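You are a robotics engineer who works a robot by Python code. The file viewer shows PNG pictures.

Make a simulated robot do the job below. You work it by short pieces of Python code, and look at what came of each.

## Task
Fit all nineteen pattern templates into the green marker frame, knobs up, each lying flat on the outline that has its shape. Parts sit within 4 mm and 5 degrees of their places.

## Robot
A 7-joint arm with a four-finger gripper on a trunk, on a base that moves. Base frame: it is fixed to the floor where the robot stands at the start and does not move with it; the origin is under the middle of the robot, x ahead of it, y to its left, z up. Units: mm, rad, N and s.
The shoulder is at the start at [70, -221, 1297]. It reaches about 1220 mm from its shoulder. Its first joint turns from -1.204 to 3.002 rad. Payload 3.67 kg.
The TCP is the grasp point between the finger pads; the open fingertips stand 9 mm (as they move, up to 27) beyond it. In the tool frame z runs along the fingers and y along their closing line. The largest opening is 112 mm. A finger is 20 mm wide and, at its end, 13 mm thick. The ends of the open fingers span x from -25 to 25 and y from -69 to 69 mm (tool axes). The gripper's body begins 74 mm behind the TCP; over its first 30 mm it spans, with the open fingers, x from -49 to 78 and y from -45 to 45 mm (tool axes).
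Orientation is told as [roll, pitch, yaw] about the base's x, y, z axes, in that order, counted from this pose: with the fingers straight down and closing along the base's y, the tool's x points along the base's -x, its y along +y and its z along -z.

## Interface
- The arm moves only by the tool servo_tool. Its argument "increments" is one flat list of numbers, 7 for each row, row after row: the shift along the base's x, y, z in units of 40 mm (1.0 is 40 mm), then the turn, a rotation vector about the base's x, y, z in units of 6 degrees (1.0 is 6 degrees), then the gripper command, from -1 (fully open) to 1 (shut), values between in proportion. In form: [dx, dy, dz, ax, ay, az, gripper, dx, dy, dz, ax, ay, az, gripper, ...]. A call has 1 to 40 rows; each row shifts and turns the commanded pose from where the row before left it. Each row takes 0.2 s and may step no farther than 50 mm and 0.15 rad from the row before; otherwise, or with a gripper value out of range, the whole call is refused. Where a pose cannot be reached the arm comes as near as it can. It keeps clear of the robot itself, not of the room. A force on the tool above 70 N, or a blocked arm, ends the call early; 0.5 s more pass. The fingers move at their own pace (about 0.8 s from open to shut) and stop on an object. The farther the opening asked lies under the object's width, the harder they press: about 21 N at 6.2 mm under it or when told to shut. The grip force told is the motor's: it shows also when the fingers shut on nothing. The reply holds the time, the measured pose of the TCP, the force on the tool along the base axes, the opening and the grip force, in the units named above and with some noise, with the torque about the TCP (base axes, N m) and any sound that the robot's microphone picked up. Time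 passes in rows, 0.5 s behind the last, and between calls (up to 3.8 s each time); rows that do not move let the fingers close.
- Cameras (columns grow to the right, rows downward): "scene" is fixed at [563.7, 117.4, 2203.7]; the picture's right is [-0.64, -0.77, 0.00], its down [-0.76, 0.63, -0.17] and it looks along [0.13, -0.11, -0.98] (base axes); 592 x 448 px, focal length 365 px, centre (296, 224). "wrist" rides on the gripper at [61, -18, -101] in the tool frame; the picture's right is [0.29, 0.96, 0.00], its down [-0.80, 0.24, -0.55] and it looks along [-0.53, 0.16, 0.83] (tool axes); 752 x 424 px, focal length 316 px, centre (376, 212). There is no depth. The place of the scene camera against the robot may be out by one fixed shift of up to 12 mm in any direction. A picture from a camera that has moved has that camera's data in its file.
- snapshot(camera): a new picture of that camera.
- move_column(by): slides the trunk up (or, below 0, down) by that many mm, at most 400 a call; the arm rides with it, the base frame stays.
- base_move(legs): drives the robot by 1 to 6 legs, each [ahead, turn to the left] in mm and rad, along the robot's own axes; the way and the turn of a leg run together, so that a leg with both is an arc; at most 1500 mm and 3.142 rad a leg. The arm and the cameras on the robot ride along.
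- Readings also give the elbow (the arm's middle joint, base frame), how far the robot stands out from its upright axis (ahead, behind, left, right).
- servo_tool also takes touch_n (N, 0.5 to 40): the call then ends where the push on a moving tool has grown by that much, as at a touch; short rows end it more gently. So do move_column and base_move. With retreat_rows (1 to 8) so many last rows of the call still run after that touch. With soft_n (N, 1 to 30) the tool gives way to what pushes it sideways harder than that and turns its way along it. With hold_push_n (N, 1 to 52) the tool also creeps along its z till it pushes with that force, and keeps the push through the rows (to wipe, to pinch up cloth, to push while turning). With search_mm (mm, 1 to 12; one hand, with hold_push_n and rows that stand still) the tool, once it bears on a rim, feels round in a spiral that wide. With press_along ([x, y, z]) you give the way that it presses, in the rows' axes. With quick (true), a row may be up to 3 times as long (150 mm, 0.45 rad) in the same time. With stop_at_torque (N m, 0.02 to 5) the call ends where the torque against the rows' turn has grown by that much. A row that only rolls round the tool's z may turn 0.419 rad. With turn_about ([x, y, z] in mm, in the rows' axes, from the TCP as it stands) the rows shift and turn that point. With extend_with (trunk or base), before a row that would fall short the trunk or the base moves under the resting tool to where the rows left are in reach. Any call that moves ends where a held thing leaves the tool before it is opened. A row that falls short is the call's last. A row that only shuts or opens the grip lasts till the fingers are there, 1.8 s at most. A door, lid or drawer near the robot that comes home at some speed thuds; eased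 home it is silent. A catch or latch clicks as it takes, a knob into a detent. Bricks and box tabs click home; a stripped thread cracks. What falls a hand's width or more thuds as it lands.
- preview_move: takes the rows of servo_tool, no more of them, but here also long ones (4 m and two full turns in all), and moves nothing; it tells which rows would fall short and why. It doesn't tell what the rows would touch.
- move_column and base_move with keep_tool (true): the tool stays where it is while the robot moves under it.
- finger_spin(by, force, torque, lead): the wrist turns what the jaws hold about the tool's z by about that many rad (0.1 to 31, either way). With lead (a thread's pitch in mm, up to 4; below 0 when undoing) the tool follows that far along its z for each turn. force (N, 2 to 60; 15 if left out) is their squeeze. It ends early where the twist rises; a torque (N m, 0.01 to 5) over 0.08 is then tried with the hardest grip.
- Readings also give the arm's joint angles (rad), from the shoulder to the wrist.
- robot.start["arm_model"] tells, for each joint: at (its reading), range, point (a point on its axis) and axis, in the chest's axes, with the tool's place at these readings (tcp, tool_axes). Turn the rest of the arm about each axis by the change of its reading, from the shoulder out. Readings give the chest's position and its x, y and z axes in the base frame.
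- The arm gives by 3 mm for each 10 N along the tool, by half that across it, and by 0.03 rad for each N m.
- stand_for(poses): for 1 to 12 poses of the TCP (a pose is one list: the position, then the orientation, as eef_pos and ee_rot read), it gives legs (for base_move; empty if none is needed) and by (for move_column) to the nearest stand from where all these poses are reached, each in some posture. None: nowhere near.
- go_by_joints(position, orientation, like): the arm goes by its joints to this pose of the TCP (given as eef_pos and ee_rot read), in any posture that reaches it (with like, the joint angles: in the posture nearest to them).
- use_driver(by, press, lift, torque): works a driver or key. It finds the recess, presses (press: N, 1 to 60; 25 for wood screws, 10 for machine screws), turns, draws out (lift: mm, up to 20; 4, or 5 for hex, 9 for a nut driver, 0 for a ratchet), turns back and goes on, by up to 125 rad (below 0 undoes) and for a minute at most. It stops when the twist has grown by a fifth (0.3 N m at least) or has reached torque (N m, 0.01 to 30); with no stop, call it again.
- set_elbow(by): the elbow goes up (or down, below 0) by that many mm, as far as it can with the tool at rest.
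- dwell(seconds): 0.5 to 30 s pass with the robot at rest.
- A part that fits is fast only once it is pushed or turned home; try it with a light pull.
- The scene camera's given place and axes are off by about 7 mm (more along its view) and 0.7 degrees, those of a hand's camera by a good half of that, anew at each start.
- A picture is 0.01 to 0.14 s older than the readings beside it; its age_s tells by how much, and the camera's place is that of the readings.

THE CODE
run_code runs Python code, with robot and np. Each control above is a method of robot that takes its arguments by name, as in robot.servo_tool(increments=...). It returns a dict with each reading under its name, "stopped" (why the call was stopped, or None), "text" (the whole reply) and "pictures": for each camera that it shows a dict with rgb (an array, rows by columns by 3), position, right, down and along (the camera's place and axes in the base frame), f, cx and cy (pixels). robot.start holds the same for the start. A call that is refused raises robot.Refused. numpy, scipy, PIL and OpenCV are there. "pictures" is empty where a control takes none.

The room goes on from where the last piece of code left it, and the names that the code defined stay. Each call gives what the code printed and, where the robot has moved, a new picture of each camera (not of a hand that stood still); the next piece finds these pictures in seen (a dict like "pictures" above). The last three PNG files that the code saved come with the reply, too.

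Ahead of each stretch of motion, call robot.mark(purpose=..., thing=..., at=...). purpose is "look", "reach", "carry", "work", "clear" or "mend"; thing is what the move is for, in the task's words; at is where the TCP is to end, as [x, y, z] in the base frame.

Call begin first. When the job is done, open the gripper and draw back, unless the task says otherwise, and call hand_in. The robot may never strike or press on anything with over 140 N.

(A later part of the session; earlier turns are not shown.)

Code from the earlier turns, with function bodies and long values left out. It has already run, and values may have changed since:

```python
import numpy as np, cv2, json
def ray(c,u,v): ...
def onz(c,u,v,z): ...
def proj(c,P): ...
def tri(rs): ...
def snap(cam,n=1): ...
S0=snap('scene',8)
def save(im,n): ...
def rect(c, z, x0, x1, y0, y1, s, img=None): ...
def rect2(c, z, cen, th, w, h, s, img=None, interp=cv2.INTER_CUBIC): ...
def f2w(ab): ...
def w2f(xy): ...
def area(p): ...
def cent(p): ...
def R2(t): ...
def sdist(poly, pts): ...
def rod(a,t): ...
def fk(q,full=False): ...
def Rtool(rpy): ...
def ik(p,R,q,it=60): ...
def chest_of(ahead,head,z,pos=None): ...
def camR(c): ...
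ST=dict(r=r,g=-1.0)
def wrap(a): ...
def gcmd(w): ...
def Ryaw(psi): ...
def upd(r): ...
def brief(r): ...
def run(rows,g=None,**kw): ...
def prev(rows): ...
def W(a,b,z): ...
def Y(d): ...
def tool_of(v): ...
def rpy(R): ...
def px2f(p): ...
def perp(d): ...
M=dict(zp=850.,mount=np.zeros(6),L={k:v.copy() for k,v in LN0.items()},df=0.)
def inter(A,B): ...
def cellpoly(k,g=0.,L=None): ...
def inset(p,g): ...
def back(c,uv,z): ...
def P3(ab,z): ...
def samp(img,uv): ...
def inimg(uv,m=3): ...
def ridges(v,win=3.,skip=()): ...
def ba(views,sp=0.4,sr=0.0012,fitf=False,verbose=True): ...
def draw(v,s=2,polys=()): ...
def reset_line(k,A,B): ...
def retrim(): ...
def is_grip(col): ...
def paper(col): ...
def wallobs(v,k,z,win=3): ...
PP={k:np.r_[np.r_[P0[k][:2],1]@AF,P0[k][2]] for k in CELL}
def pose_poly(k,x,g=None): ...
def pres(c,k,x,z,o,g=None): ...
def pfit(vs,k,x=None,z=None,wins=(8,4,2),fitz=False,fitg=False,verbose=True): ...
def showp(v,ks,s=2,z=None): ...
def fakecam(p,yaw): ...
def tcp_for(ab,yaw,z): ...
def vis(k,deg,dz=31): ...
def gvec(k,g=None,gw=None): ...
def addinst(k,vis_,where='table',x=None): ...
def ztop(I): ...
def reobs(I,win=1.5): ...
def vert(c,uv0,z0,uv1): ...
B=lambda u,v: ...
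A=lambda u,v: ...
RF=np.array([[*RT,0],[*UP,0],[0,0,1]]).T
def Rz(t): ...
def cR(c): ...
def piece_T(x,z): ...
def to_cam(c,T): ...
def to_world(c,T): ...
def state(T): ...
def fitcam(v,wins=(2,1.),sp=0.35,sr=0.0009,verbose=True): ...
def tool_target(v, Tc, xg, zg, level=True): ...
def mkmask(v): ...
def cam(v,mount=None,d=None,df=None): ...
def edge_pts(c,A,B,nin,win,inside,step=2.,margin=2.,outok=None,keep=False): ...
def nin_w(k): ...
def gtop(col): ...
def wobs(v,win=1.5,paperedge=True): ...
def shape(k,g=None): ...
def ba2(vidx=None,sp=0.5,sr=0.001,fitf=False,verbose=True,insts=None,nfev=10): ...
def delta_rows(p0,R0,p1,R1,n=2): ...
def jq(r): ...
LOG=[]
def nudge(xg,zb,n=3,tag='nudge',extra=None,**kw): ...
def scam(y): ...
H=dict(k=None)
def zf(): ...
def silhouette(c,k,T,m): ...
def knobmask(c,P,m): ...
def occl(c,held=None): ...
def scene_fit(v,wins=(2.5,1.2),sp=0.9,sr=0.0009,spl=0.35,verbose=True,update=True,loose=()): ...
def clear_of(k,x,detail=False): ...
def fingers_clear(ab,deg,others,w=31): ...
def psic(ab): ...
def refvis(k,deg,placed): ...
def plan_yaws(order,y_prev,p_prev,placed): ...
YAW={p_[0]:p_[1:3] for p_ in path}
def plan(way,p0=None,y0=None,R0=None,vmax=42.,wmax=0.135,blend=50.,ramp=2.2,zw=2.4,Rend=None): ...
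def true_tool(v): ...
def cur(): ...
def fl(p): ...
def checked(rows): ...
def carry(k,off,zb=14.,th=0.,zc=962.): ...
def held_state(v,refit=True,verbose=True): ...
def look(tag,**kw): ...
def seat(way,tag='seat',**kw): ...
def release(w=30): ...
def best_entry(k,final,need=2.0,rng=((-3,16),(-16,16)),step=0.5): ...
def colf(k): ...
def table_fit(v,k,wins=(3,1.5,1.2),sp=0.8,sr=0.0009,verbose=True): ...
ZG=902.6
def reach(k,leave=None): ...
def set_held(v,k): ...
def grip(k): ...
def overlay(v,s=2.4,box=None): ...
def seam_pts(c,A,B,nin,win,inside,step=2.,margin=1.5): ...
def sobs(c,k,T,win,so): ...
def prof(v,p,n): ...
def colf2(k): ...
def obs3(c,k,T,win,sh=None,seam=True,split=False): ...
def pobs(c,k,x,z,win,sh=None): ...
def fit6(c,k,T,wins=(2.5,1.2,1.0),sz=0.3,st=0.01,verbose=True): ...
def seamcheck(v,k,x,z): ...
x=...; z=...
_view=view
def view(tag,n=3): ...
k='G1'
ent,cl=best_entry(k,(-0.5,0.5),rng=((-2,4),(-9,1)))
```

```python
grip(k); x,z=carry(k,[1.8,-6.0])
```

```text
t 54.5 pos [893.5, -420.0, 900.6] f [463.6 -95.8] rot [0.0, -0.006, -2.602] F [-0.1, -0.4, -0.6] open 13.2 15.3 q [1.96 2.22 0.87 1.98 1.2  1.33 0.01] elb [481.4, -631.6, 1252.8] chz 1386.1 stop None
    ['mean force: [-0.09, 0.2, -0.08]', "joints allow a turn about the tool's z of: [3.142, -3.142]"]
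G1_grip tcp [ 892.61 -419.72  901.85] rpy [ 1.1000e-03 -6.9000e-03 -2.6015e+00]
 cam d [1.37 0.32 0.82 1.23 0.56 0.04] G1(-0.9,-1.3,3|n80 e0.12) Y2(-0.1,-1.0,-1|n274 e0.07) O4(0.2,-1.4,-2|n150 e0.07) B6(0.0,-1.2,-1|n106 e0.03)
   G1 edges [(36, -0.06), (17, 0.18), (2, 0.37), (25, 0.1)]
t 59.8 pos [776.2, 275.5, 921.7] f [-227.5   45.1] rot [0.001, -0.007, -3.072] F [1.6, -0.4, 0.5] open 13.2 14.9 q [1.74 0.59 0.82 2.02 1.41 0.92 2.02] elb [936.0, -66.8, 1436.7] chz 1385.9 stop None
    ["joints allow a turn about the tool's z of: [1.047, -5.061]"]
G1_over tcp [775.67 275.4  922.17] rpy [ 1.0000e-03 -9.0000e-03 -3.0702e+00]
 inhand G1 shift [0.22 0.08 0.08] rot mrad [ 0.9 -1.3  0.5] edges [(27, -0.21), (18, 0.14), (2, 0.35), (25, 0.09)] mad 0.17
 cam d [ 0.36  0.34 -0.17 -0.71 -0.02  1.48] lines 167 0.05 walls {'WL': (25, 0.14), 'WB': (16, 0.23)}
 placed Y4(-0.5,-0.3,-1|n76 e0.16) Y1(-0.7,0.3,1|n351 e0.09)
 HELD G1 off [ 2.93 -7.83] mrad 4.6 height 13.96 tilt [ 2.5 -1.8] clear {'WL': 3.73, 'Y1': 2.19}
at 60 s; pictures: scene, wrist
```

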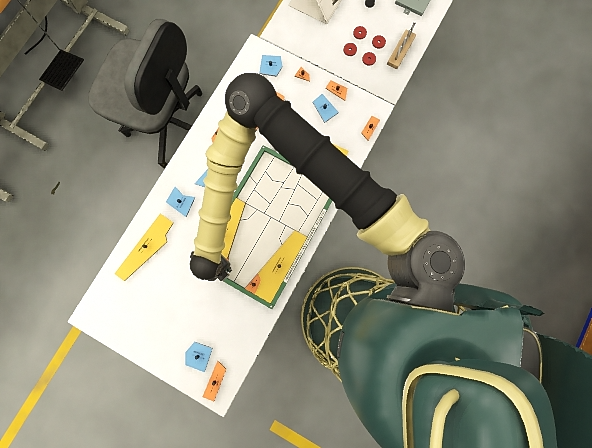

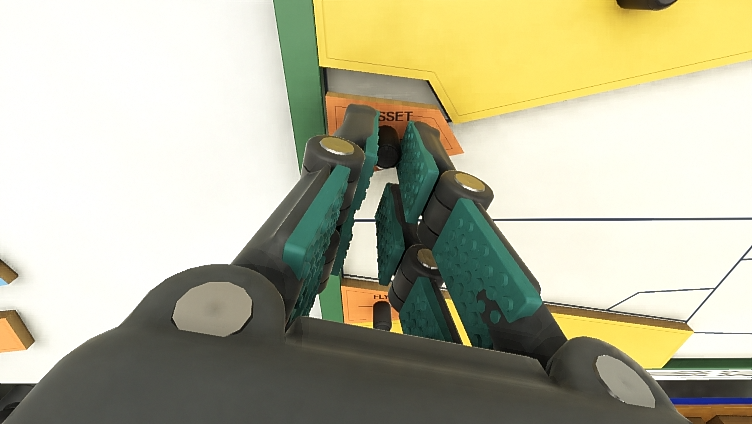

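```python
x,z=seat([(1.8,-6.5,10.5,1),(1.5,-5.5,3.5,2)],'low')
if z<6.5 and min(clear_of(k,x,True).values())>-0.3:
    x,z=seat([(-0.6,0.9,1.0,3),(-0.6,0.9,-1.0,1)])
```

```text
t 61.0 pos [777.1, 278.6, 911.3] f [-230.1   47.1] rot [0.001, -0.007, -3.072] F [-0.7, -0.4, -0.1] open 13.2 15.0 q [1.73 0.58 0.82 2.01 1.4  0.92 2.02] elb [937.5, -61.7, 1428.0] chz 1385.9 stop None
    ["joints allow a turn about the tool's z of: [1.047, -5.061]"]
G1_low tcp [777.1  277.59 911.34] rpy [ 2.6000e-03 -7.9000e-03 -3.0693e+00]
 inhand G1 shift [-0.02 -0.03  0.09] rot mrad [ 1.1 -1.4 -0.3] edges [(42, -0.07), (18, 0.18), (2, 0.27), (25, 0.12)] mad 0.15
 cam d [ 0.29  0.29  0.09 -0.51  0.22  1.29] lines 149 0.05 walls {'WL': (23, 0.2), 'WB': (19, 0.21)}
 placed Y4(-0.3,-0.4,-1|n72 e0.14) Y1(-1.0,0.3,1|n348 e0.08)
 HELD G1 off [ 0.86 -5.9 ] mrad 5.0 height 3.74 tilt [ 5.6 -0.3] clear {'WL': 1.65, 'Y1': 2.51}
 want [ -1.43   2.33 -10.46  -4.62] err [-0.64 -0.4   0.24  5.05] F(a,b,z) [ 0.1 -0.8 -0.1]
t 62.6 pos [782.6, 281.1, 906.6] f [-230.4   53.1] rot [-0.009, -0.006, -3.078] F [-1.5, 0.8, 2.5] open 13.2 15.0 q [1.72 0.58 0.82 1.99 1.39 0.9  2.02] elb [938.2, -65.7, 1424.6] chz 1385.9 stop None
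    ["joints allow a turn about the tool's z of: [1.047, -5.061]"]
G1_seat tcp [782.41 282.38 907.98] rpy [-0.0108 -0.0061 -3.078 ]
 inhand G1 shift [-0.13 -0.15  0.1 ] rot mrad [ 1.2 -1.9 -5.6] edges [(41, -0.06), (18, 0.21), (2, 0.35), (24, 0.17)] mad 0.19
 cam d [ 0.38  0.23 -0.43 -1.5   0.9   1.27] lines 132 0.04 walls {'WL': (21, 0.12), 'WB': (3, 0.63)}
 placed Y4(-0.2,-0.5,-1|n51 e0.17) Y1(-1.1,0.2,0|n276 e0.09)
 HELD G1 off [-0.49  0.41] mrad -9.3 height -0.83 tilt [-4.2  5.6] clear {'WL': 0.2, 'Y1': 0.05}
 want [-1.46  6.8  -4.74 -5.05] err [ 0.11 -0.49  0.17 -9.34] F(a,b,z) [-1.3 -1.1  2.5]
at 63 s; pictures: scene, wrist
```

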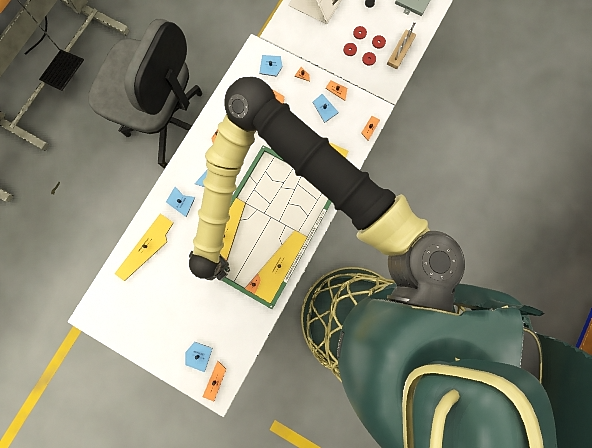

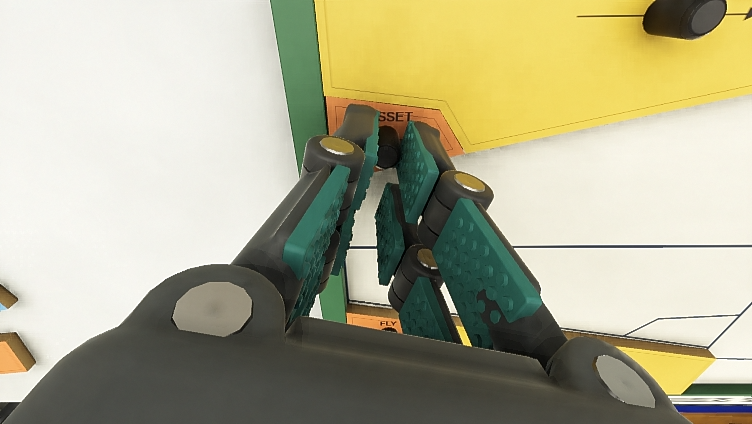

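```python
release()
k='Y3'; reach(k); grip(k); x,z=carry(k,[2.0,2.0])
```

```text
t 63.1 pos [782.9, 280.9, 906.3] f [-230.1   53.3] rot [-0.009, -0.006, -3.078] F [-0.2, -0.7, 0.1] open 30.2 0.0 q [1.72 0.58 0.82 1.99 1.39 0.9  2.02] elb [938.2, -65.7, 1424.6] chz 1385.8 stop None
    ['mean force: [-0.35, -0.06, 0.74]', "joints allow a turn about the tool's z of: [1.047, -5.061]"]
t 66.2 pos [1012.3, 448.5, 901.7] f [-303.9  327.7] rot [0.003, -0.004, 3.121] F [0.6, -0.2, -0.8] open 30.2 0.2 q [1.56 0.38 0.99 1.19 1.81 1.03 1.43] elb [912.0, 41.2, 1362.5] chz 1388.5 stop None
    ["joints allow a turn about the tool's z of: [1.571, -4.363]"]
Y3_down tcp [1011.33  446.6   901.52] rpy [ 5.0000e-04 -5.1000e-03  3.1215e+00]
 cam d [ 0.59  0.02 -0.93  0.05  1.48  0.07] Y3(0.1,-0.9,2|n887 e0.08) B5(-0.8,-1.1,2|n79 e0.09)
   Y3 edges [(448, -0.01), (79, 0.02), (171, -0.12), (6, -0.07), (79, -0.1), (104, 0.03)]
 knob in tool [12.6  0.4 32.1]
t 66.9 pos [1012.1, 448.7, 900.4] f [-304.2  327.6] rot [0.003, -0.004, 3.121] F [0.2, 0.3, 0.4] open 13.4 17.4 q [1.56 0.38 0.99 1.19 1.81 1.03 1.43] elb [912.0, 41.2, 1362.5] chz 1388.5 stop None
    ['mean force: [-0.09, -0.27, 0.09]', "joints allow a turn about the tool's z of: [1.571, -4.363]"]
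Y3_grip tcp [1011.13  448.4   900.07] rpy [ 2.3000e-03 -5.3000e-03  3.1234e+00]
 cam d [ 0.11 -0.37 -0.28  0.64  1.41 -0.03] Y3(-1.0,-0.0,2|n891 e0.08) B5(-0.4,0.1,3|n75 e0.07)
   Y3 edges [(447, -0.01), (79, 0.01), (150, -0.13), (32, -0.06), (78, -0.04), (105, 0.03)]
t 70.8 pos [732.4, 134.3, 918.7] f [-111.5  -46.6] rot [0.003, -0.002, -3.07] F [-1.0, 0.3, -1.1] open 13.4 17.1 q [1.76 0.82 0.71 2.3  1.14 0.96 2.15] elb [938.1, -189.3, 1430.4] chz 1385.4 stop None
    ["joints allow a turn about the tool's z of: [0.873, -6.283]"]
Y3_over tcp [731.07 134.89 920.23] rpy [ 1.0000e-03 -3.5000e-03 -3.0678e+00]
 inhand Y3 shift [-0.01  0.11  0.02] rot mrad [ 2.  -1.4  0.3] edges [(448, -0.01), (79, 0.03), (137, -0.07), (32, 0.07), (73, -0.06), (105, -0.01)] mad 0.07
 cam d [ 0.71  0.78  0.47 -0.57 -0.43 -0.94] lines 101 0.07 walls {'WL': (43, 0.13), 'WB': (62, 0.44)}
 placed Y4(-0.7,-0.5,1|n223 e0.10) G4(-0.7,-1.3,0|n96 e0.10)
 HELD Y3 off [1.6  5.35] mrad -1.4 height 13.96 tilt [2.4 5.5] clear {'WL': 2.45}
at 71 s; pictures: scene, wrist
```

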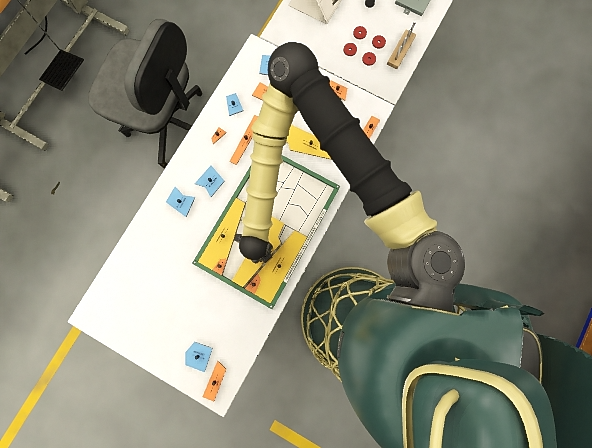

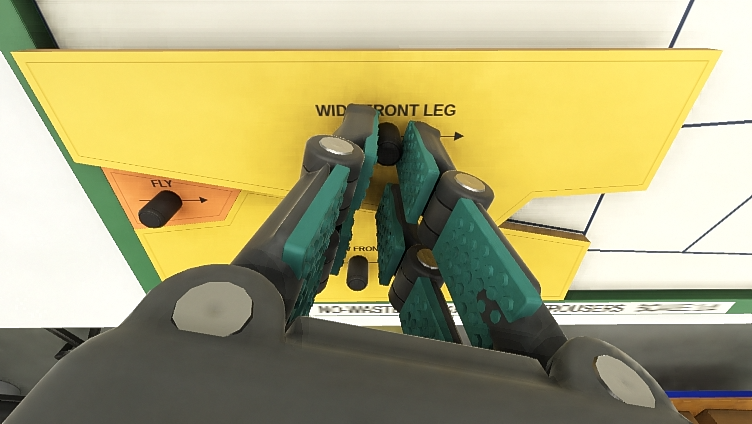

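```python
x,z=seat([(1.5,2.5,10.5,1),(1.2,1.5,4,2)],'low')
if z<6.5 and min(clear_of(k,x,True).values())>-0.3:
    x,z=seat([(-0.6,-1.4,1.0,2),(-0.6,-1.4,-0.8,1)])
```

```text
t 71.7 pos [726.9, 134.6, 911.0] f [-113.8  -51.6] rot [0.001, -0.002, -3.07] F [0.6, -1.2, -1.2] open 13.4 17.4 q [1.74 0.81 0.71 2.3  1.12 0.96 2.17] elb [940.3, -187.6, 1425.4] chz 1385.4 stop None
    ["joints allow a turn about the tool's z of: [0.873, -6.283]"]
Y3_low tcp [726.34 133.87 911.34] rpy [ 1.9000e-03 -1.7000e-03 -3.0686e+00]
 inhand Y3 shift [-0.01  0.03 -0.  ] rot mrad [ 0.3 -0.3 -0. ] edges [(448, -0.01), (79, 0.03), (129, -0.07), (32, 0.11), (75, -0.07), (105, -0.03)] mad 0.07
 cam d [ 1.36 -0.12 -0.31  0.27 -0.01  0.33] lines 89 0.09 walls {'WL': (37, 0.2), 'WB': (55, 0.44)}
 placed Y4(-0.7,-0.5,1|n245 e0.07) G4(-0.6,-1.2,2|n145 e0.09)
 HELD Y3 off [1.   0.75] mrad -1.0 height 5.02 tilt [3.1 7.2] clear {'WL': 1.86, 'Y4': 2.07, 'G4': 2.86}
 want [-0.4  -3.85 -9.96  1.39] err [-0.2  -0.75  1.02 -0.97] F(a,b,z) [ 1.3  0.1 -1.2]
t 72.6 pos [725.6, 134.5, 906.0] f [-114.2  -52.8] rot [-0.006, -0.008, -3.06] F [0.3, 2.2, 2.9] open 13.4 17.3 q [1.73 0.81 0.71 2.3  1.11 0.94 2.17] elb [940.7, -183.3, 1421.7] chz 1385.5 stop None
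    ["joints allow a turn about the tool's z of: [0.873, -6.283]"]
Y3_seat tcp [723.16 134.06 906.46] rpy [-0.0067 -0.0077 -3.0598]
 inhand Y3 shift [0.09 0.   0.01] rot mrad [ 0.2 -6.9 -8.4] edges [(448, -0.0), (79, 0.03), (134, -0.07), (30, 0.09), (75, -0.06), (105, -0.03)] mad 0.07
 cam d [ 0.81 -0.03 -0.15 -1.44 -0.6   0.71] lines 97 0.05 walls {'WL': (34, 0.08), 'WB': (51, 0.48)}
 placed Y4(-0.8,-0.8,-1|n264 e0.09) G4(-0.6,-1.2,2|n150 e0.09)
 HELD Y3 off [-0.38 -1.63] mrad -0.3 height 0.17 tilt [1.8 4. ] clear {'WL': 0.5, 'Y4': -0.05, 'G4': 0.25}
 want [-1.6  -2.15 -5.82  0.97] err [ 0.22 -0.23  0.97 -0.3 ] F(a,b,z) [-1.9  1.1  2.9]
at 73 s; pictures: scene, wrist
```

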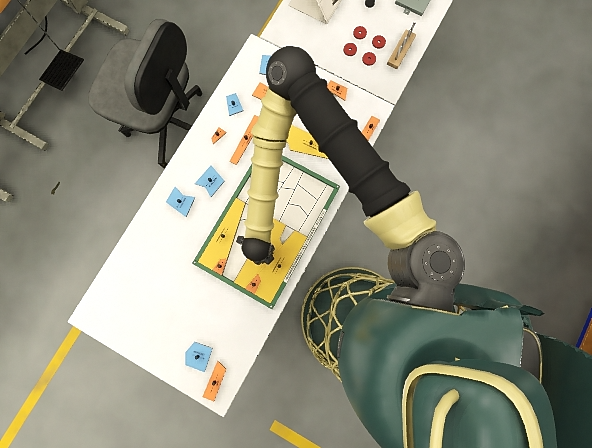

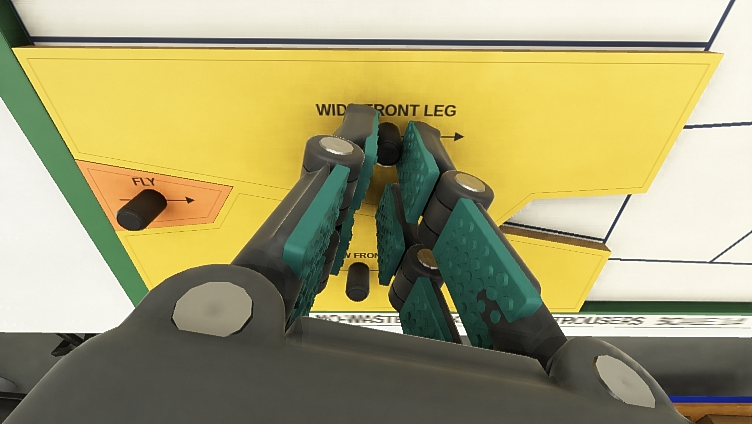

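```python
release()
k='Y2'; ent,cl=best_entry(k,(-0.5,-0.5),need=2.5,rng=((4,14),(-2,3))); print(ent,cl)
reach(k); grip(k); x,z=carry(k,ent)
```

```text
t 73.6 pos [725.5, 134.3, 906.0] f [-114.  -53.] rot [-0.006, -0.011, -3.059] F [1.0, 0.0, 0.0] open 30.5 0.1 q [1.73 0.81 0.7  2.29 1.11 0.94 2.16] elb [939.7, -184.9, 1419.9] chz 1385.4 stop None
    ['mean force: [0.19, 0.37, 0.07]', "joints allow a turn about the tool's z of: [0.873, -6.283]"]
[10.   0.5] 2.5338071933616826
t 78.5 pos [937.2, -283.5, 900.4] f [352.   -5.9] rot [0.004, -0.001, -1.453] F [-0.1, 0.2, -0.4] open 30.5 0.0 q [ 2.15  2.    0.63  2.02  1.18  1.32 -0.85] elb [602.8, -602.3, 1253.8] chz 1386.5 stop None
    ["joints allow a turn about the tool's z of: [4.189, -2.094]"]
Y2_down tcp [ 935.43 -282.79  900.68] rpy [ 0.0046 -0.0015 -1.452 ]
 cam d [-0.17  0.94  0.63 -1.24  0.32  0.23] Y2(1.0,0.8,0|n804 e0.07) O1(0.0,-0.4,-0|n32 e0.08) O3(2.0,-1.3,-1|n156 e0.14) B6(0.3,0.3,1|n27 e0.07)
   Y2 edges [(311, -0.02), (70, 0.15), (223, -0.19), (92, 0.11), (78, -0.03), (30, -0.07)]
 knob in tool [13.4  3.8 32.6]
t 79.0 pos [937.0, -282.2, 901.4] f [350.7  -5.6] rot [0.004, -0.001, -1.455] F [-0.4, -0.6, 0.5] open 13.2 15.6 q [ 2.15  2.    0.63  2.02  1.18  1.32 -0.85] elb [601.9, -602.2, 1254.3] chz 1386.5 stop None
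    ['mean force: [0.15, 0.22, 0.2]', "joints allow a turn about the tool's z of: [4.189, -2.094]"]
Y2_grip tcp [ 935.85 -281.15  901.58] rpy [ 5.300e-03 -1.400e-03 -1.451e+00]
 cam d [ 0.4  -0.01  0.26 -1.09  0.42 -0.09] Y2(-1.0,-2.9,0|n795 e0.07) O1(0.4,0.6,-7|n32 e0.09) O3(0.0,1.0,-1|n164 e0.14)
   Y2 edges [(299, -0.03), (70, 0.14), (228, -0.18), (92, 0.12), (78, -0.02), (28, -0.1)]
t 83.5 pos [796.1, 150.1, 920.2] f [-103.4   18.5] rot [0.004, -0.001, -3.073] F [0.4, -0.1, -0.2] open 13.2 15.8 q [1.81 0.82 0.68 2.18 1.27 0.9  1.98] elb [937.0, -194.2, 1451.5] chz 1388.4 stop None
    ["joints allow a turn about the tool's z of: [1.047, -6.283]"]
Y2_over tcp [797.28 149.5  919.88] rpy [ 3.60e-03 -2.00e-04 -3.07e+00]
 inhand Y2 shift [0.06 0.19 0.12] rot mrad [ 1.2 -3.8  9.2] edges [(298, -0.0), (70, 0.07), (173, -0.12), (94, 0.07), (78, -0.0), (26, -0.08)] mad 0.08
 cam d [ 1.13  0.09 -0.12 -0.26 -0.   -1.3 ] lines 216 0.07 walls {'WL': (34, 0.01), 'WB': (31, 0.61)}
 placed G4(-0.6,-1.4,3|n29 e0.17) Y1(-0.7,0.3,0|n232 e0.05) G1(-0.3,0.5,-10|n205 e0.07) Y3(0.1,-1.7,-1|n142 e0.09)
 HELD Y2 off [11.28  1.52] mrad 13.4 height 12.47 tilt [3.7 3.6] clear {'Y1': 1.12, 'G1': 3.0, 'Y3': 1.88}
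at 84 s; pictures: scene, wrist
```

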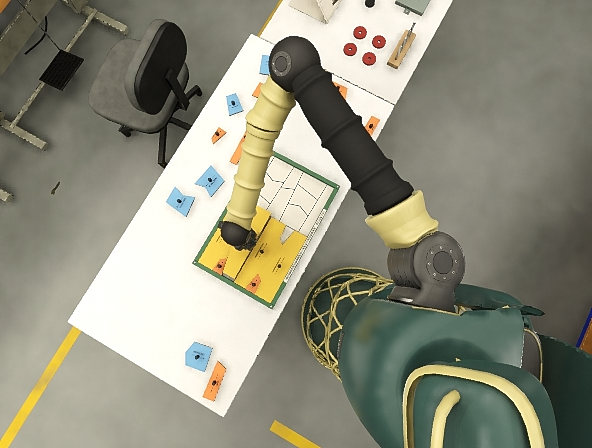

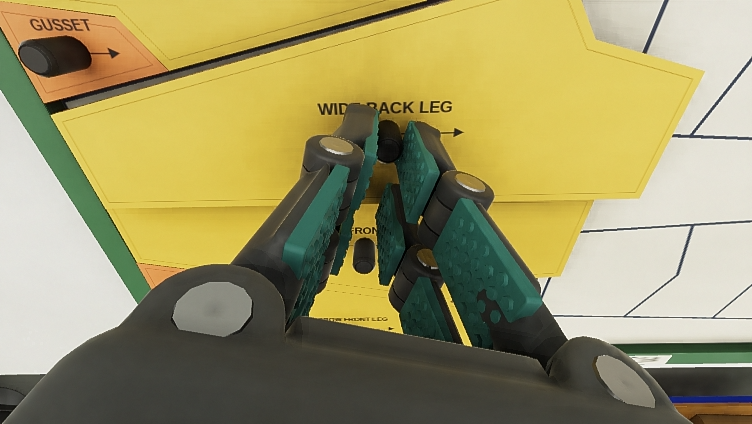

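```python
x,z=seat([(11,0.7,10.5,1),(11,0.7,4,2)],'low')
if z<6.5 and min(clear_of(k,x,True).values())>-0.3:
    x,z=seat([(2,-0.3,1.5,3),(-0.9,-0.5,1.0,1),(-0.9,-0.5,-0.8,1)])
```

```text
t 84.4 pos [797.5, 149.1, 912.9] f [-101.9   19.5] rot [-0.003, -0.009, -3.088] F [-0.3, -0.6, -1.0] open 13.2 15.9 q [1.79 0.82 0.68 2.17 1.26 0.89 1.99] elb [936.6, -193.5, 1445.3] chz 1388.4 stop None
    ["joints allow a turn about the tool's z of: [1.047, -6.283]"]
Y2_low tcp [797.53 148.93 912.28] rpy [-2.3000e-03 -8.5000e-03 -3.0865e+00]
 inhand Y2 shift [-0.02  0.03  0.01] rot mrad [ 2.1 -0.1  0. ] edges [(298, -0.01), (70, 0.07), (207, -0.12), (94, 0.09), (78, -0.0), (26, -0.12)] mad 0.07
 cam d [ 0.52 -0.32 -0.39  0.01  0.53 -0.03] lines 196 0.06 walls {'WL': (64, 0.04), 'WB': (28, 0.58)}
 placed G4(-0.6,-1.3,3|n18 e0.17) Y1(-0.7,0.4,0|n244 e0.06) G1(-0.3,0.6,-10|n192 e0.06) Y3(0.1,-1.8,-1|n216 e0.09)
 HELD Y2 off [12.43  1.1 ] mrad -1.8 height 4.67 tilt [-4.8 -0.8] clear {'Y1': 2.63, 'G1': 2.46, 'Y3': 3.48}
 want [ -0.28  -0.82  -8.47 -13.43] err [ 1.43  0.4   0.67 -1.76] F(a,b,z) [ 0.5 -0.5 -1. ]
t 85.7 pos [791.2, 160.4, 907.1] f [-114.7   17.7] rot [0.004, 0.0, -3.089] F [3.2, -2.1, 1.9] open 13.2 15.7 q [1.78 0.78 0.7  2.16 1.25 0.9  2.03] elb [941.2, -172.9, 1439.5] chz 1388.7 stop None
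    ["joints allow a turn about the tool's z of: [1.047, -6.283]"]
Y2_seat tcp [789.59 161.96 907.57] rpy [ 5.00e-03  4.00e-04 -3.09e+00]
 inhand Y2 shift [ 0.08 -0.04  0.06] rot mrad [-0.5  3.8  4.1] edges [(297, -0.01), (70, 0.05), (214, -0.07), (94, 0.05), (76, 0.04), (26, -0.09)] mad 0.07
 cam d [ 0.44 -0.22  0.23  0.1   0.1   1.14] lines 170 0.07 walls {'WL': (31, 0.07), 'WB': (26, 0.61)}
 placed Y4(-0.8,-0.8,-0|n6 e0.09) Y1(-0.5,0.5,0|n163 e0.04) G1(-0.1,0.8,-12|n187 e0.08) Y3(0.2,-1.7,-1|n230 e0.08)
 HELD Y2 off [-0.96 -0.84] mrad 0.1 height 0.11 tilt [1.1 5.4] clear {'WL': -0.09, 'Y1': 1.87, 'G1': 1.67, 'Y3': 1.42}
 want [-13.33  -1.6   -5.47   1.76] err [-0.06 -0.34  0.91  0.1 ] F(a,b,z) [3.1 2.2 1.9]
at 86 s; pictures: scene, wrist
```

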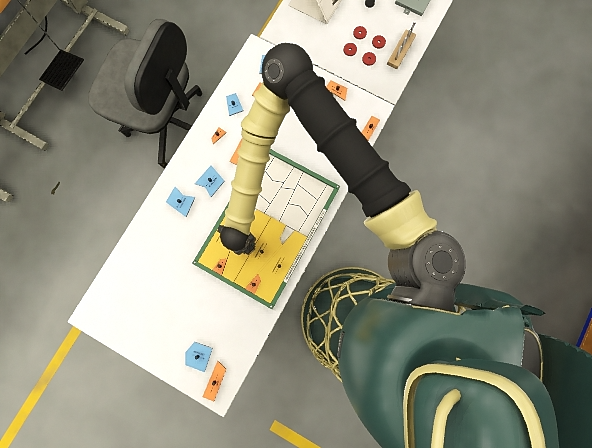

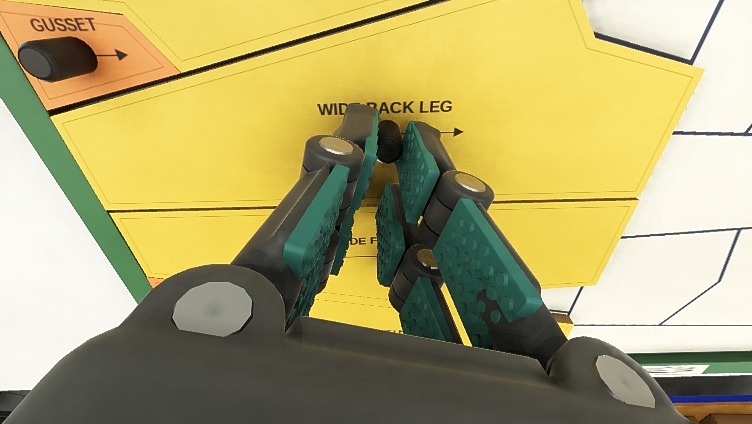

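```python
release()
k='G3'; ent,cl=best_entry(k,(-0.5,-1.),need=2.2,rng=((8,20),(-5,2))); print(ent,cl)
reach(k); save(showp(ST['v'],[k],2),'a.png'); grip(k); x,z=carry(k,ent)
```

```text
t 87.2 pos [791.1, 160.7, 907.2] f [-115.    17.7] rot [0.005, 0.0, -3.089] F [-0.4, 0.3, -0.1] open 30.2 0.2 q [1.78 0.78 0.7  2.16 1.25 0.9  2.03] elb [941.2, -172.9, 1439.5] chz 1388.8 stop None
    ['mean force: [0.14, -0.56, -0.49]', "joints allow a turn about the tool's z of: [1.047, -6.283]"]
[15.5 -2.5] 2.227277335672362
t 91.3 pos [1179.0, -17.8, 900.8] f [191.1 315.3] rot [-0.001, -0.006, -3.0] F [-0.3, -0.3, -0.5] open 30.2 0.0 q [1.77 1.02 0.68 1.41 1.85 0.89 0.76] elb [916.8, -293.9, 1417.0] chz 1387.4 stop None
    ["joints allow a turn about the tool's z of: [2.793, -3.665]"]
G3_down tcp [1177.61  -19.27  902.29] rpy [-6.0000e-04 -6.5000e-03 -2.9974e+00]
 cam d [ 0.77  0.65 -0.44  0.2   0.4   0.06] G3(0.5,-0.4,-5|n105 e0.07) B1(0.7,-1.3,-3|n252 e0.05) B2(0.7,-0.7,-3|n285 e0.10) O3(-1.5,-0.3,5|n153 e0.08) O5(0.7,-0.5,2|n168 e0.08)
   G3 edges [(63, -0.03), (8, 0.36), (22, -0.06), (12, 0.04)]
 knob in tool [15.8  1.3 32.4]
t 92.1 pos [1178.8, -18.2, 901.5] f [191.4 315. ] rot [-0.002, -0.006, -3.0] F [-0.2, 0.2, -0.6] open 12.8 14.8 q [1.77 1.02 0.68 1.41 1.85 0.89 0.76] elb [918.3, -293.5, 1420.2] chz 1387.4 stop None
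    ['mean force: [0.01, -0.09, 0.71]', "joints allow a turn about the tool's z of: [2.793, -3.665]"]
G3_grip tcp [1177.49  -19.39  901.65] rpy [-1.7000e-03 -6.2000e-03 -2.9985e+00]
 cam d [ 0.11  0.15 -0.02  0.16  0.58  0.02] G3(-1.4,-0.6,2|n136 e0.05) B1(0.6,-0.2,-2|n253 e0.04) B2(0.5,0.0,-1|n289 e0.09) O3(0.3,-0.0,-2|n152 e0.08) O5(0.4,0.3,-7|n64 e0.11)
   G3 edges [(70, 0.01), (30, -0.0), (13, 0.02), (23, 0.04)]
t 96.0 pos [719.4, 8.6, 919.1] f [   1.  -103.9] rot [0.001, -0.006, -2.895] F [-0.4, -0.1, -0.3] open 12.8 14.9 q [1.81 1.12 0.56 2.44 0.97 1.   1.86] elb [897.0, -347.1, 1417.3] chz 1390.6 stop None
    ["joints allow a turn about the tool's z of: [1.222, -6.283]"]
G3_over tcp [719.71   8.88 919.3 ] rpy [-1.0000e-04 -6.4000e-03 -2.8944e+00]
 inhand G3 shift [-0.01  0.02  0.05] rot mrad [-0.3  0.  -0.2] edges [(68, 0.0), (30, 0.01), (13, 0.07), (22, 0.05)] mad 0.05
 cam d [ 1.33  0.8   0.22 -0.65 -0.66  0.82] lines 206 0.04 walls {'WR': (15, -0.43), 'WB': (62, 0.41)}
 placed Y4(-0.4,-0.8,-1|n300 e0.09) Y3(0.2,-1.7,0|n274 e0.06)
 HELD G3 off [13.97 -2.02] mrad -0.7 height 12.02 tilt [2.6 0.2] clear {'Y4': 2.39, 'Y3': 1.92}
at 96 s; pictures: scene, wrist, a.png
```

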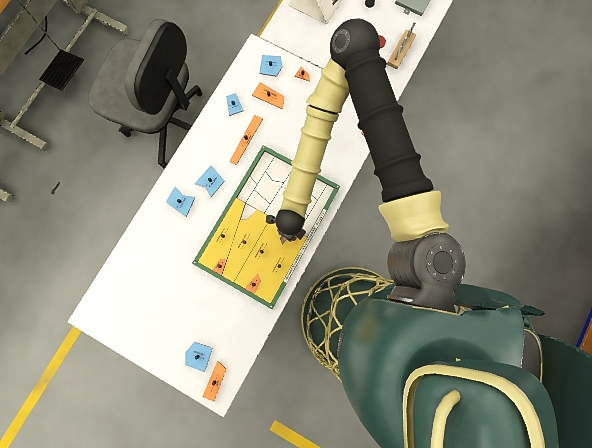

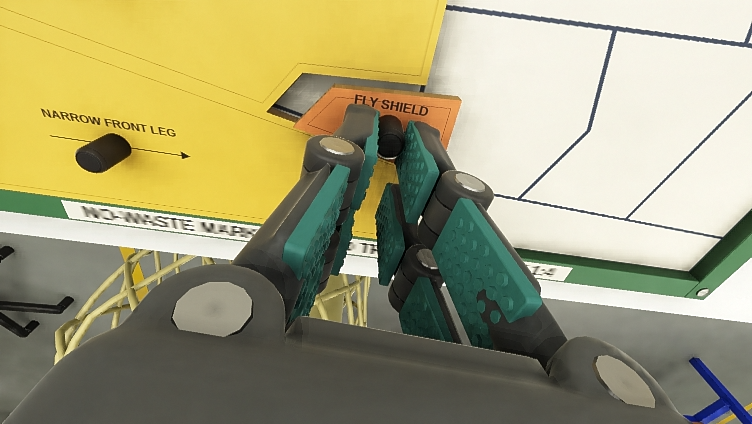

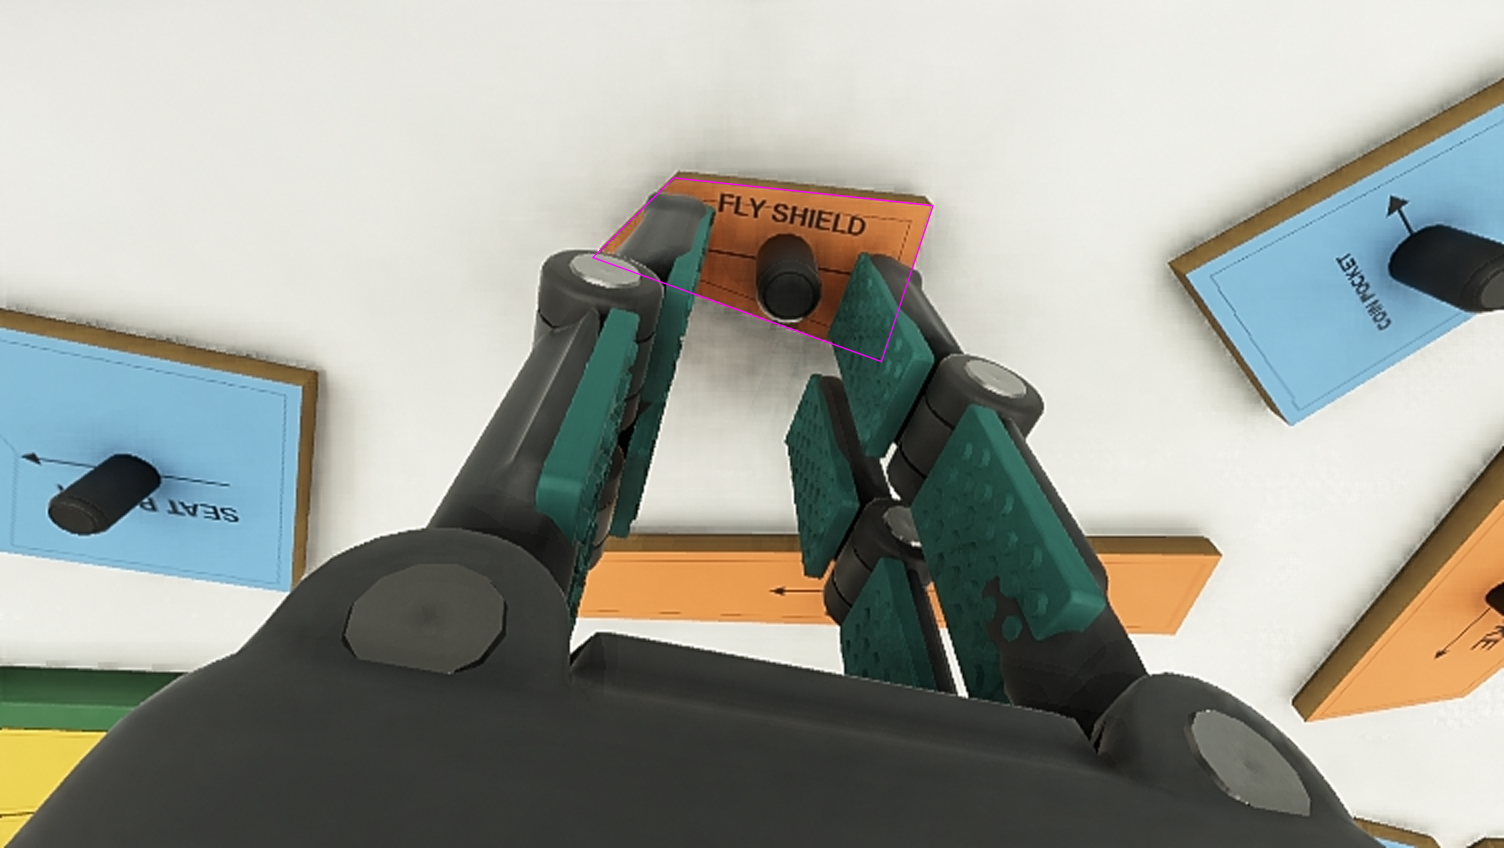

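```python
x,z=seat([(14.5,-2.3,10.5,1),(14.5,-2.3,3.5,2)],'low')
if z<6.5 and min(clear_of(k,x,True).values())>-0.3:
    x,z=seat([(2.5,-1.2,1.5,3),(-1.2,-1.0,1.0,2),(-1.2,-1.0,-0.8,1)])
```

```text
t 97.0 pos [719.9, 8.8, 911.6] f [   1.  -103.4] rot [0.001, -0.006, -2.895] F [-0.1, -0.3, -0.3] open 12.8 14.9 q [1.79 1.11 0.56 2.43 0.96 0.99 1.87] elb [900.6, -337.9, 1412.8] chz 1390.6 stop None
    ["joints allow a turn about the tool's z of: [1.222, -6.283]"]
G3_low tcp [718.23   9.32 912.23] rpy [ 1.0000e-03 -5.0000e-03 -2.8927e+00]
 inhand G3 shift [0.01 0.01 0.04] rot mrad [-0.2 -0.1  0.2] edges [(69, 0.01), (30, 0.0), (13, 0.04), (22, 0.02)] mad 0.04
 cam d [ 1.58  0.51 -0.4  -0.28  0.01 -0.81] lines 201 0.04 walls {'WR': (11, -0.69), 'WB': (64, 0.38)}
 placed Y4(-0.4,-0.9,-1|n303 e0.09) Y3(0.1,-1.8,0|n243 e0.07)
 HELD G3 off [13.97 -2.01] mrad -0.5 height 4.13 tilt [3.3 0.8] clear {'Y4': 2.47, 'Y3': 1.87}
 want [ 0.53 -0.28 -8.52  0.71] err [-0.53  0.29  0.63 -0.5 ] F(a,b,z) [ 0.2 -0.2 -0.3]
t 98.6 pos [716.0, 23.2, 908.8] f [ -13.8 -101.9] rot [-0.004, -0.012, -2.887] F [-0.6, -0.5, -0.4] open 12.8 15.2 q [1.77 1.07 0.58 2.42 0.96 0.98 1.9 ] elb [911.0, -318.7, 1414.6] chz 1390.6 stop None
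    ["joints allow a turn about the tool's z of: [1.222, -6.283]"]
G3_seat tcp [714.4   22.73 910.53] rpy [-0.0069 -0.0122 -2.8878]
 inhand G3 shift [ 0.   -0.03  0.  ] rot mrad [-0.4  0.4  0.5] edges [(70, 0.01), (30, -0.01), (13, 0.05), (23, -0.01)] mad 0.06
 cam d [ 1.68  0.05 -0.15 -0.77 -0.56  1.74] lines 195 0.05 walls {'WR': (3, -0.57), 'WB': (76, 0.35)}
 placed Y4(-0.1,-0.9,-1|n356 e0.10) Y3(0.1,-1.4,2|n303 e0.08)
 HELD G3 off [-0.38 -0.85] mrad 7.4 height 1.92 tilt [-5.  -5.5] clear {'Y4': 0.41, 'Y3': -0.04}
 want [-15.17   1.01  -4.93   0.5 ] err [0.82 0.15 2.72 7.37] F(a,b,z) [ 0.3 -0.7 -0.4]
at 99 s; pictures: scene, wrist
```

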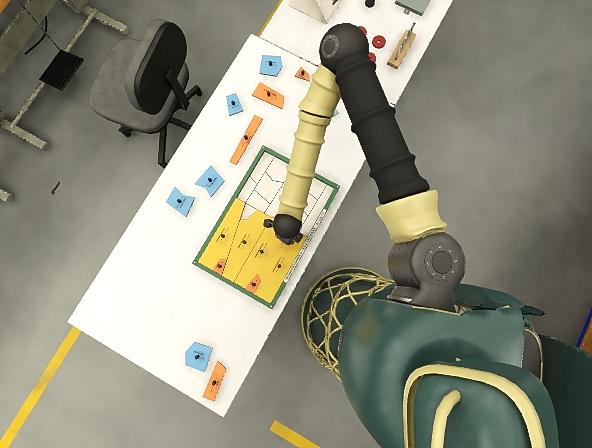

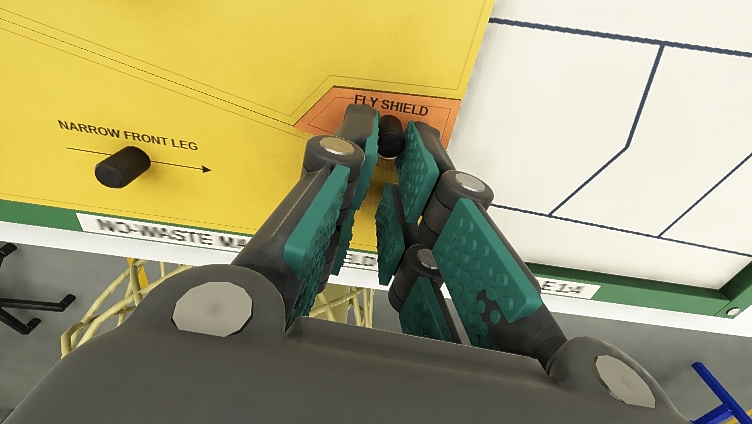

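```python
def shift(da,db,dz,n=1,tag='shift',dyaw=0.,**kw):
    x0,z0=H['x'].copy(),H['zb']; d=RF@np.array([da,db,dz])
    r=run(np.tile(np.r_[d/40,0,0,dyaw/np.radians(6)]/n,(n,1)),**kw); x,z=look(tag); F=RF.T@np.array(r['contact_force'])
    want=np.array([da,db,dz,dyaw*1e3]); got=np.r_[x[:2]-x0[:2],z-z0,(x[2]-x0[2])*1e3]
    print(' want',want.round(2),'err',(got-want).round(2),'F(a,b,z)',F.round(1)); LOG.append((H['k'],want,got,F)); return x,z
x,z=shift(-0.8,0,-2.6,2)
```

```text
t 99.1 pos [714.4, 23.0, 906.5] f [ -14.2 -103.4] rot [-0.004, -0.012, -2.887] F [-1.8, -1.5, 5.0] open 12.8 14.9 q [1.76 1.06 0.58 2.42 0.96 0.98 1.9 ] elb [907.5, -317.7, 1413.7] chz 1390.7 stop None
    ["joints allow a turn about the tool's z of: [1.222, -6.283]"]
G3_shift tcp [715.09  22.62 908.64] rpy [-0.0049 -0.0101 -2.8865]
 inhand G3 shift [0.01 0.01 0.04] rot mrad [-0.2 -0.2 -2. ] edges [(72, 0.01), (30, 0.02), (12, 0.06), (23, 0.05)] mad 0.06
 cam d [1.87 0.76 0.14 0.1  0.76 1.1 ] lines 191 0.04 walls {'WR': (2, -0.8), 'WB': (77, 0.35)}
 placed Y4(-0.2,-0.9,-1|n380 e0.08) Y3(-0.1,-1.4,2|n334 e0.07)
 HELD G3 off [-1.04 -1.07] mrad 6.0 height 0.13 tilt [-3.8 -4.8] clear {'Y4': 0.15, 'Y3': -0.22}
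 want [-0.8  0.  -2.6  0. ] err [ 0.13 -0.22  0.81 -1.34] F(a,b,z) [ 0.8 -2.2  5. ]
at 99 s; pictures: scene, wrist
```

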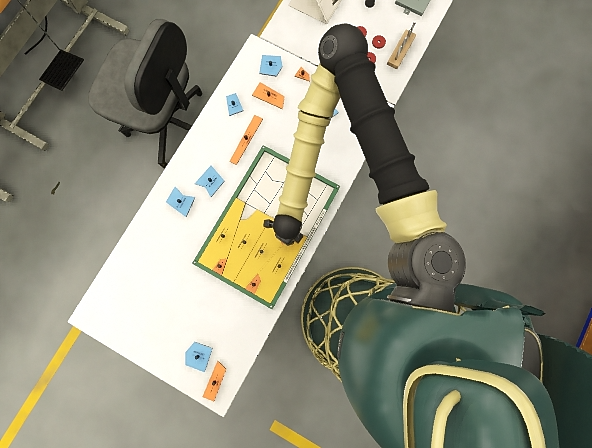

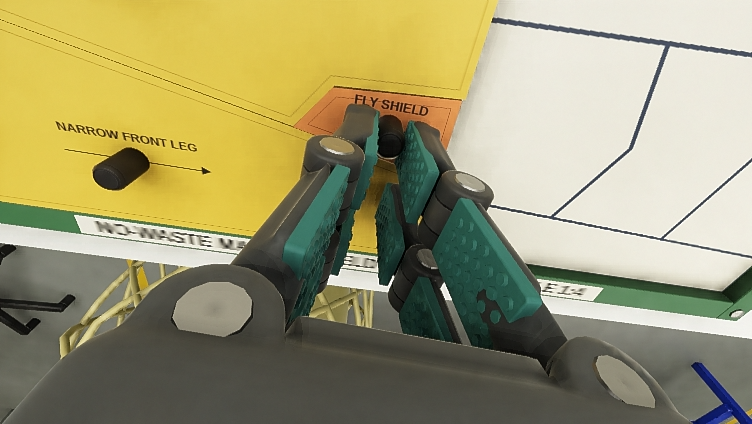

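```python
release()
k='G2'; ent,cl=best_entry(k,(-1,0.),need=2.4,rng=((2,14),(-3,3))); print(ent,cl)
reach(k); save(showp(ST['v'],[k],2),'a.png'); grip(k); x,z=carry(k,ent)
```

```text
t 100.1 pos [714.6, 23.1, 906.1] f [ -14.2 -103.2] rot [-0.004, -0.012, -2.887] F [0.7, -0.4, 0.1] open 30.3 0.0 q [1.76 1.06 0.58 2.42 0.96 0.98 1.9 ] elb [907.5, -317.7, 1413.7] chz 1390.6 stop None
    ['mean force: [0.15, -0.29, 0.51]', "joints allow a turn about the tool's z of: [1.222, -6.283]"]
[ 5.  -0.5] 2.4492906655626925
t 105.5 pos [1179.7, -409.6, 923.7] f [556.9 174.9] rot [-0.09, 0.162, -2.019] F [-1.2, -1.7, -1.2] open 30.3 0.0 q [ 2.33  1.74  0.54  1.41  1.64  1.21 -0.78] elb [712.3, -556.9, 1316.3] chz 1391.0 stop stopped in row 22: the arm was blocked; the commanded pose is now the measured one
    ["joints allow a turn about the tool's z of: [3.84, -2.094]", 'stops so far: 1', 'stopped in row 22: the arm was blocked; the commanded pose is now the measured one']
G2_down tcp [1177.62 -410.5   924.97] rpy [-0.0881  0.1609 -2.0173]
Traceback (most recent call last):
  File "code57", line 4, in <module>
    reach(k); save(showp(ST['v'],[k],2),'a.png'); grip(k); x,z=carry(k,ent)
    ~~~~~^^^
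  File "code39", line 36, in reach
    if r['stopped']: raise RuntimeError('stopped')
                     ^^^^^^^^^^^^^^^^^^^^^^^^^^^^^
RuntimeError: stopped
at 105 s; pictures: scene, wrist
```

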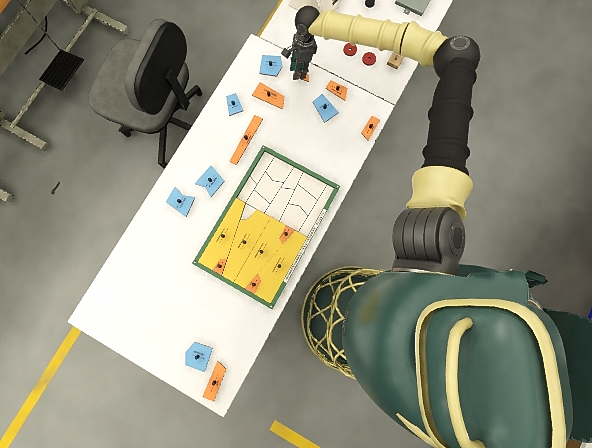

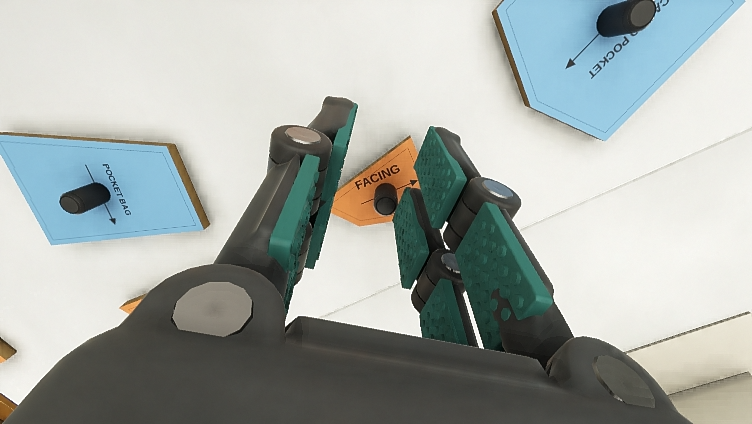

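```python
print(ST['r']['text'])
S1=snap('scene',3)
save(np.hstack([cv2.resize(S0['rgb'][0:170,230:480],None,fx=3.6,fy=3.6,interpolation=cv2.INTER_CUBIC),cv2.resize(S1['rgb'][0:170,230:480],None,fx=3.6,fy=3.6,interpolation=cv2.INTER_CUBIC)]),'a.png')
q=jq(ST['r']); Rc=np.array(ST['r']['chest axes']).T; t_,R_,ps,ax=fk(q,True); print((ps@Rc.T+ST['r']['chest position']).round(0), (Rc@t_+ST['r']['chest position']).round(1), rpy(Rc@R_))
print(tcp_for(PP['G2'][:2],Y(YAW['G2'][0]),ZG),Y(YAW['G2'][0]))
```

```text
time: 105.5
eef_pos: [1179.7, -409.6, 923.7]
ee_rot: [-0.09, 0.162, -2.019]
contact_force: [-1.2, -1.7, -1.2]
ft_torque: [0.03, -0.04, -0.02]
opening: 30.3
finger_force: 0.0
joint angles: [2.334, 1.745, 0.538, 1.41, 1.635, 1.21, -0.775]
elbow: [712.3, -556.9, 1316.3]
joints allow a turn about the tool's z of: [3.84, -2.094]
trunk travel left (down, up): [-838.0, 2.0]
robot x, y, heading: [229.0, -0.3, 0.662]
stands out: [553.0, 280.0, 301.0, 999.0]
chest position: [265.6, -47.1, 1391.0]
chest axes: [[0.7894, 0.6139, 0.001], [-0.6133, 0.7887, 0.0429], [0.0256, -0.0345, 0.9991]]
stops so far: 1
stopped in row 22: the arm was blocked; the commanded pose is now the measured one
[[ 404. -111. 1385.]
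 [ 456. -178. 1382.]
 [ 534. -311. 1357.]
 [ 747. -601. 1288.]
 [ 894. -575. 1238.]
 [1180. -450. 1141.]
 [1179. -440. 1087.]] [1177.3 -409.   923.8] [-0.08910139  0.16242481 -2.01975164]
[1174.55082646 -441.02818054  902.6       ] -1.918116847941768
at 105 s; pictures: a.png
```

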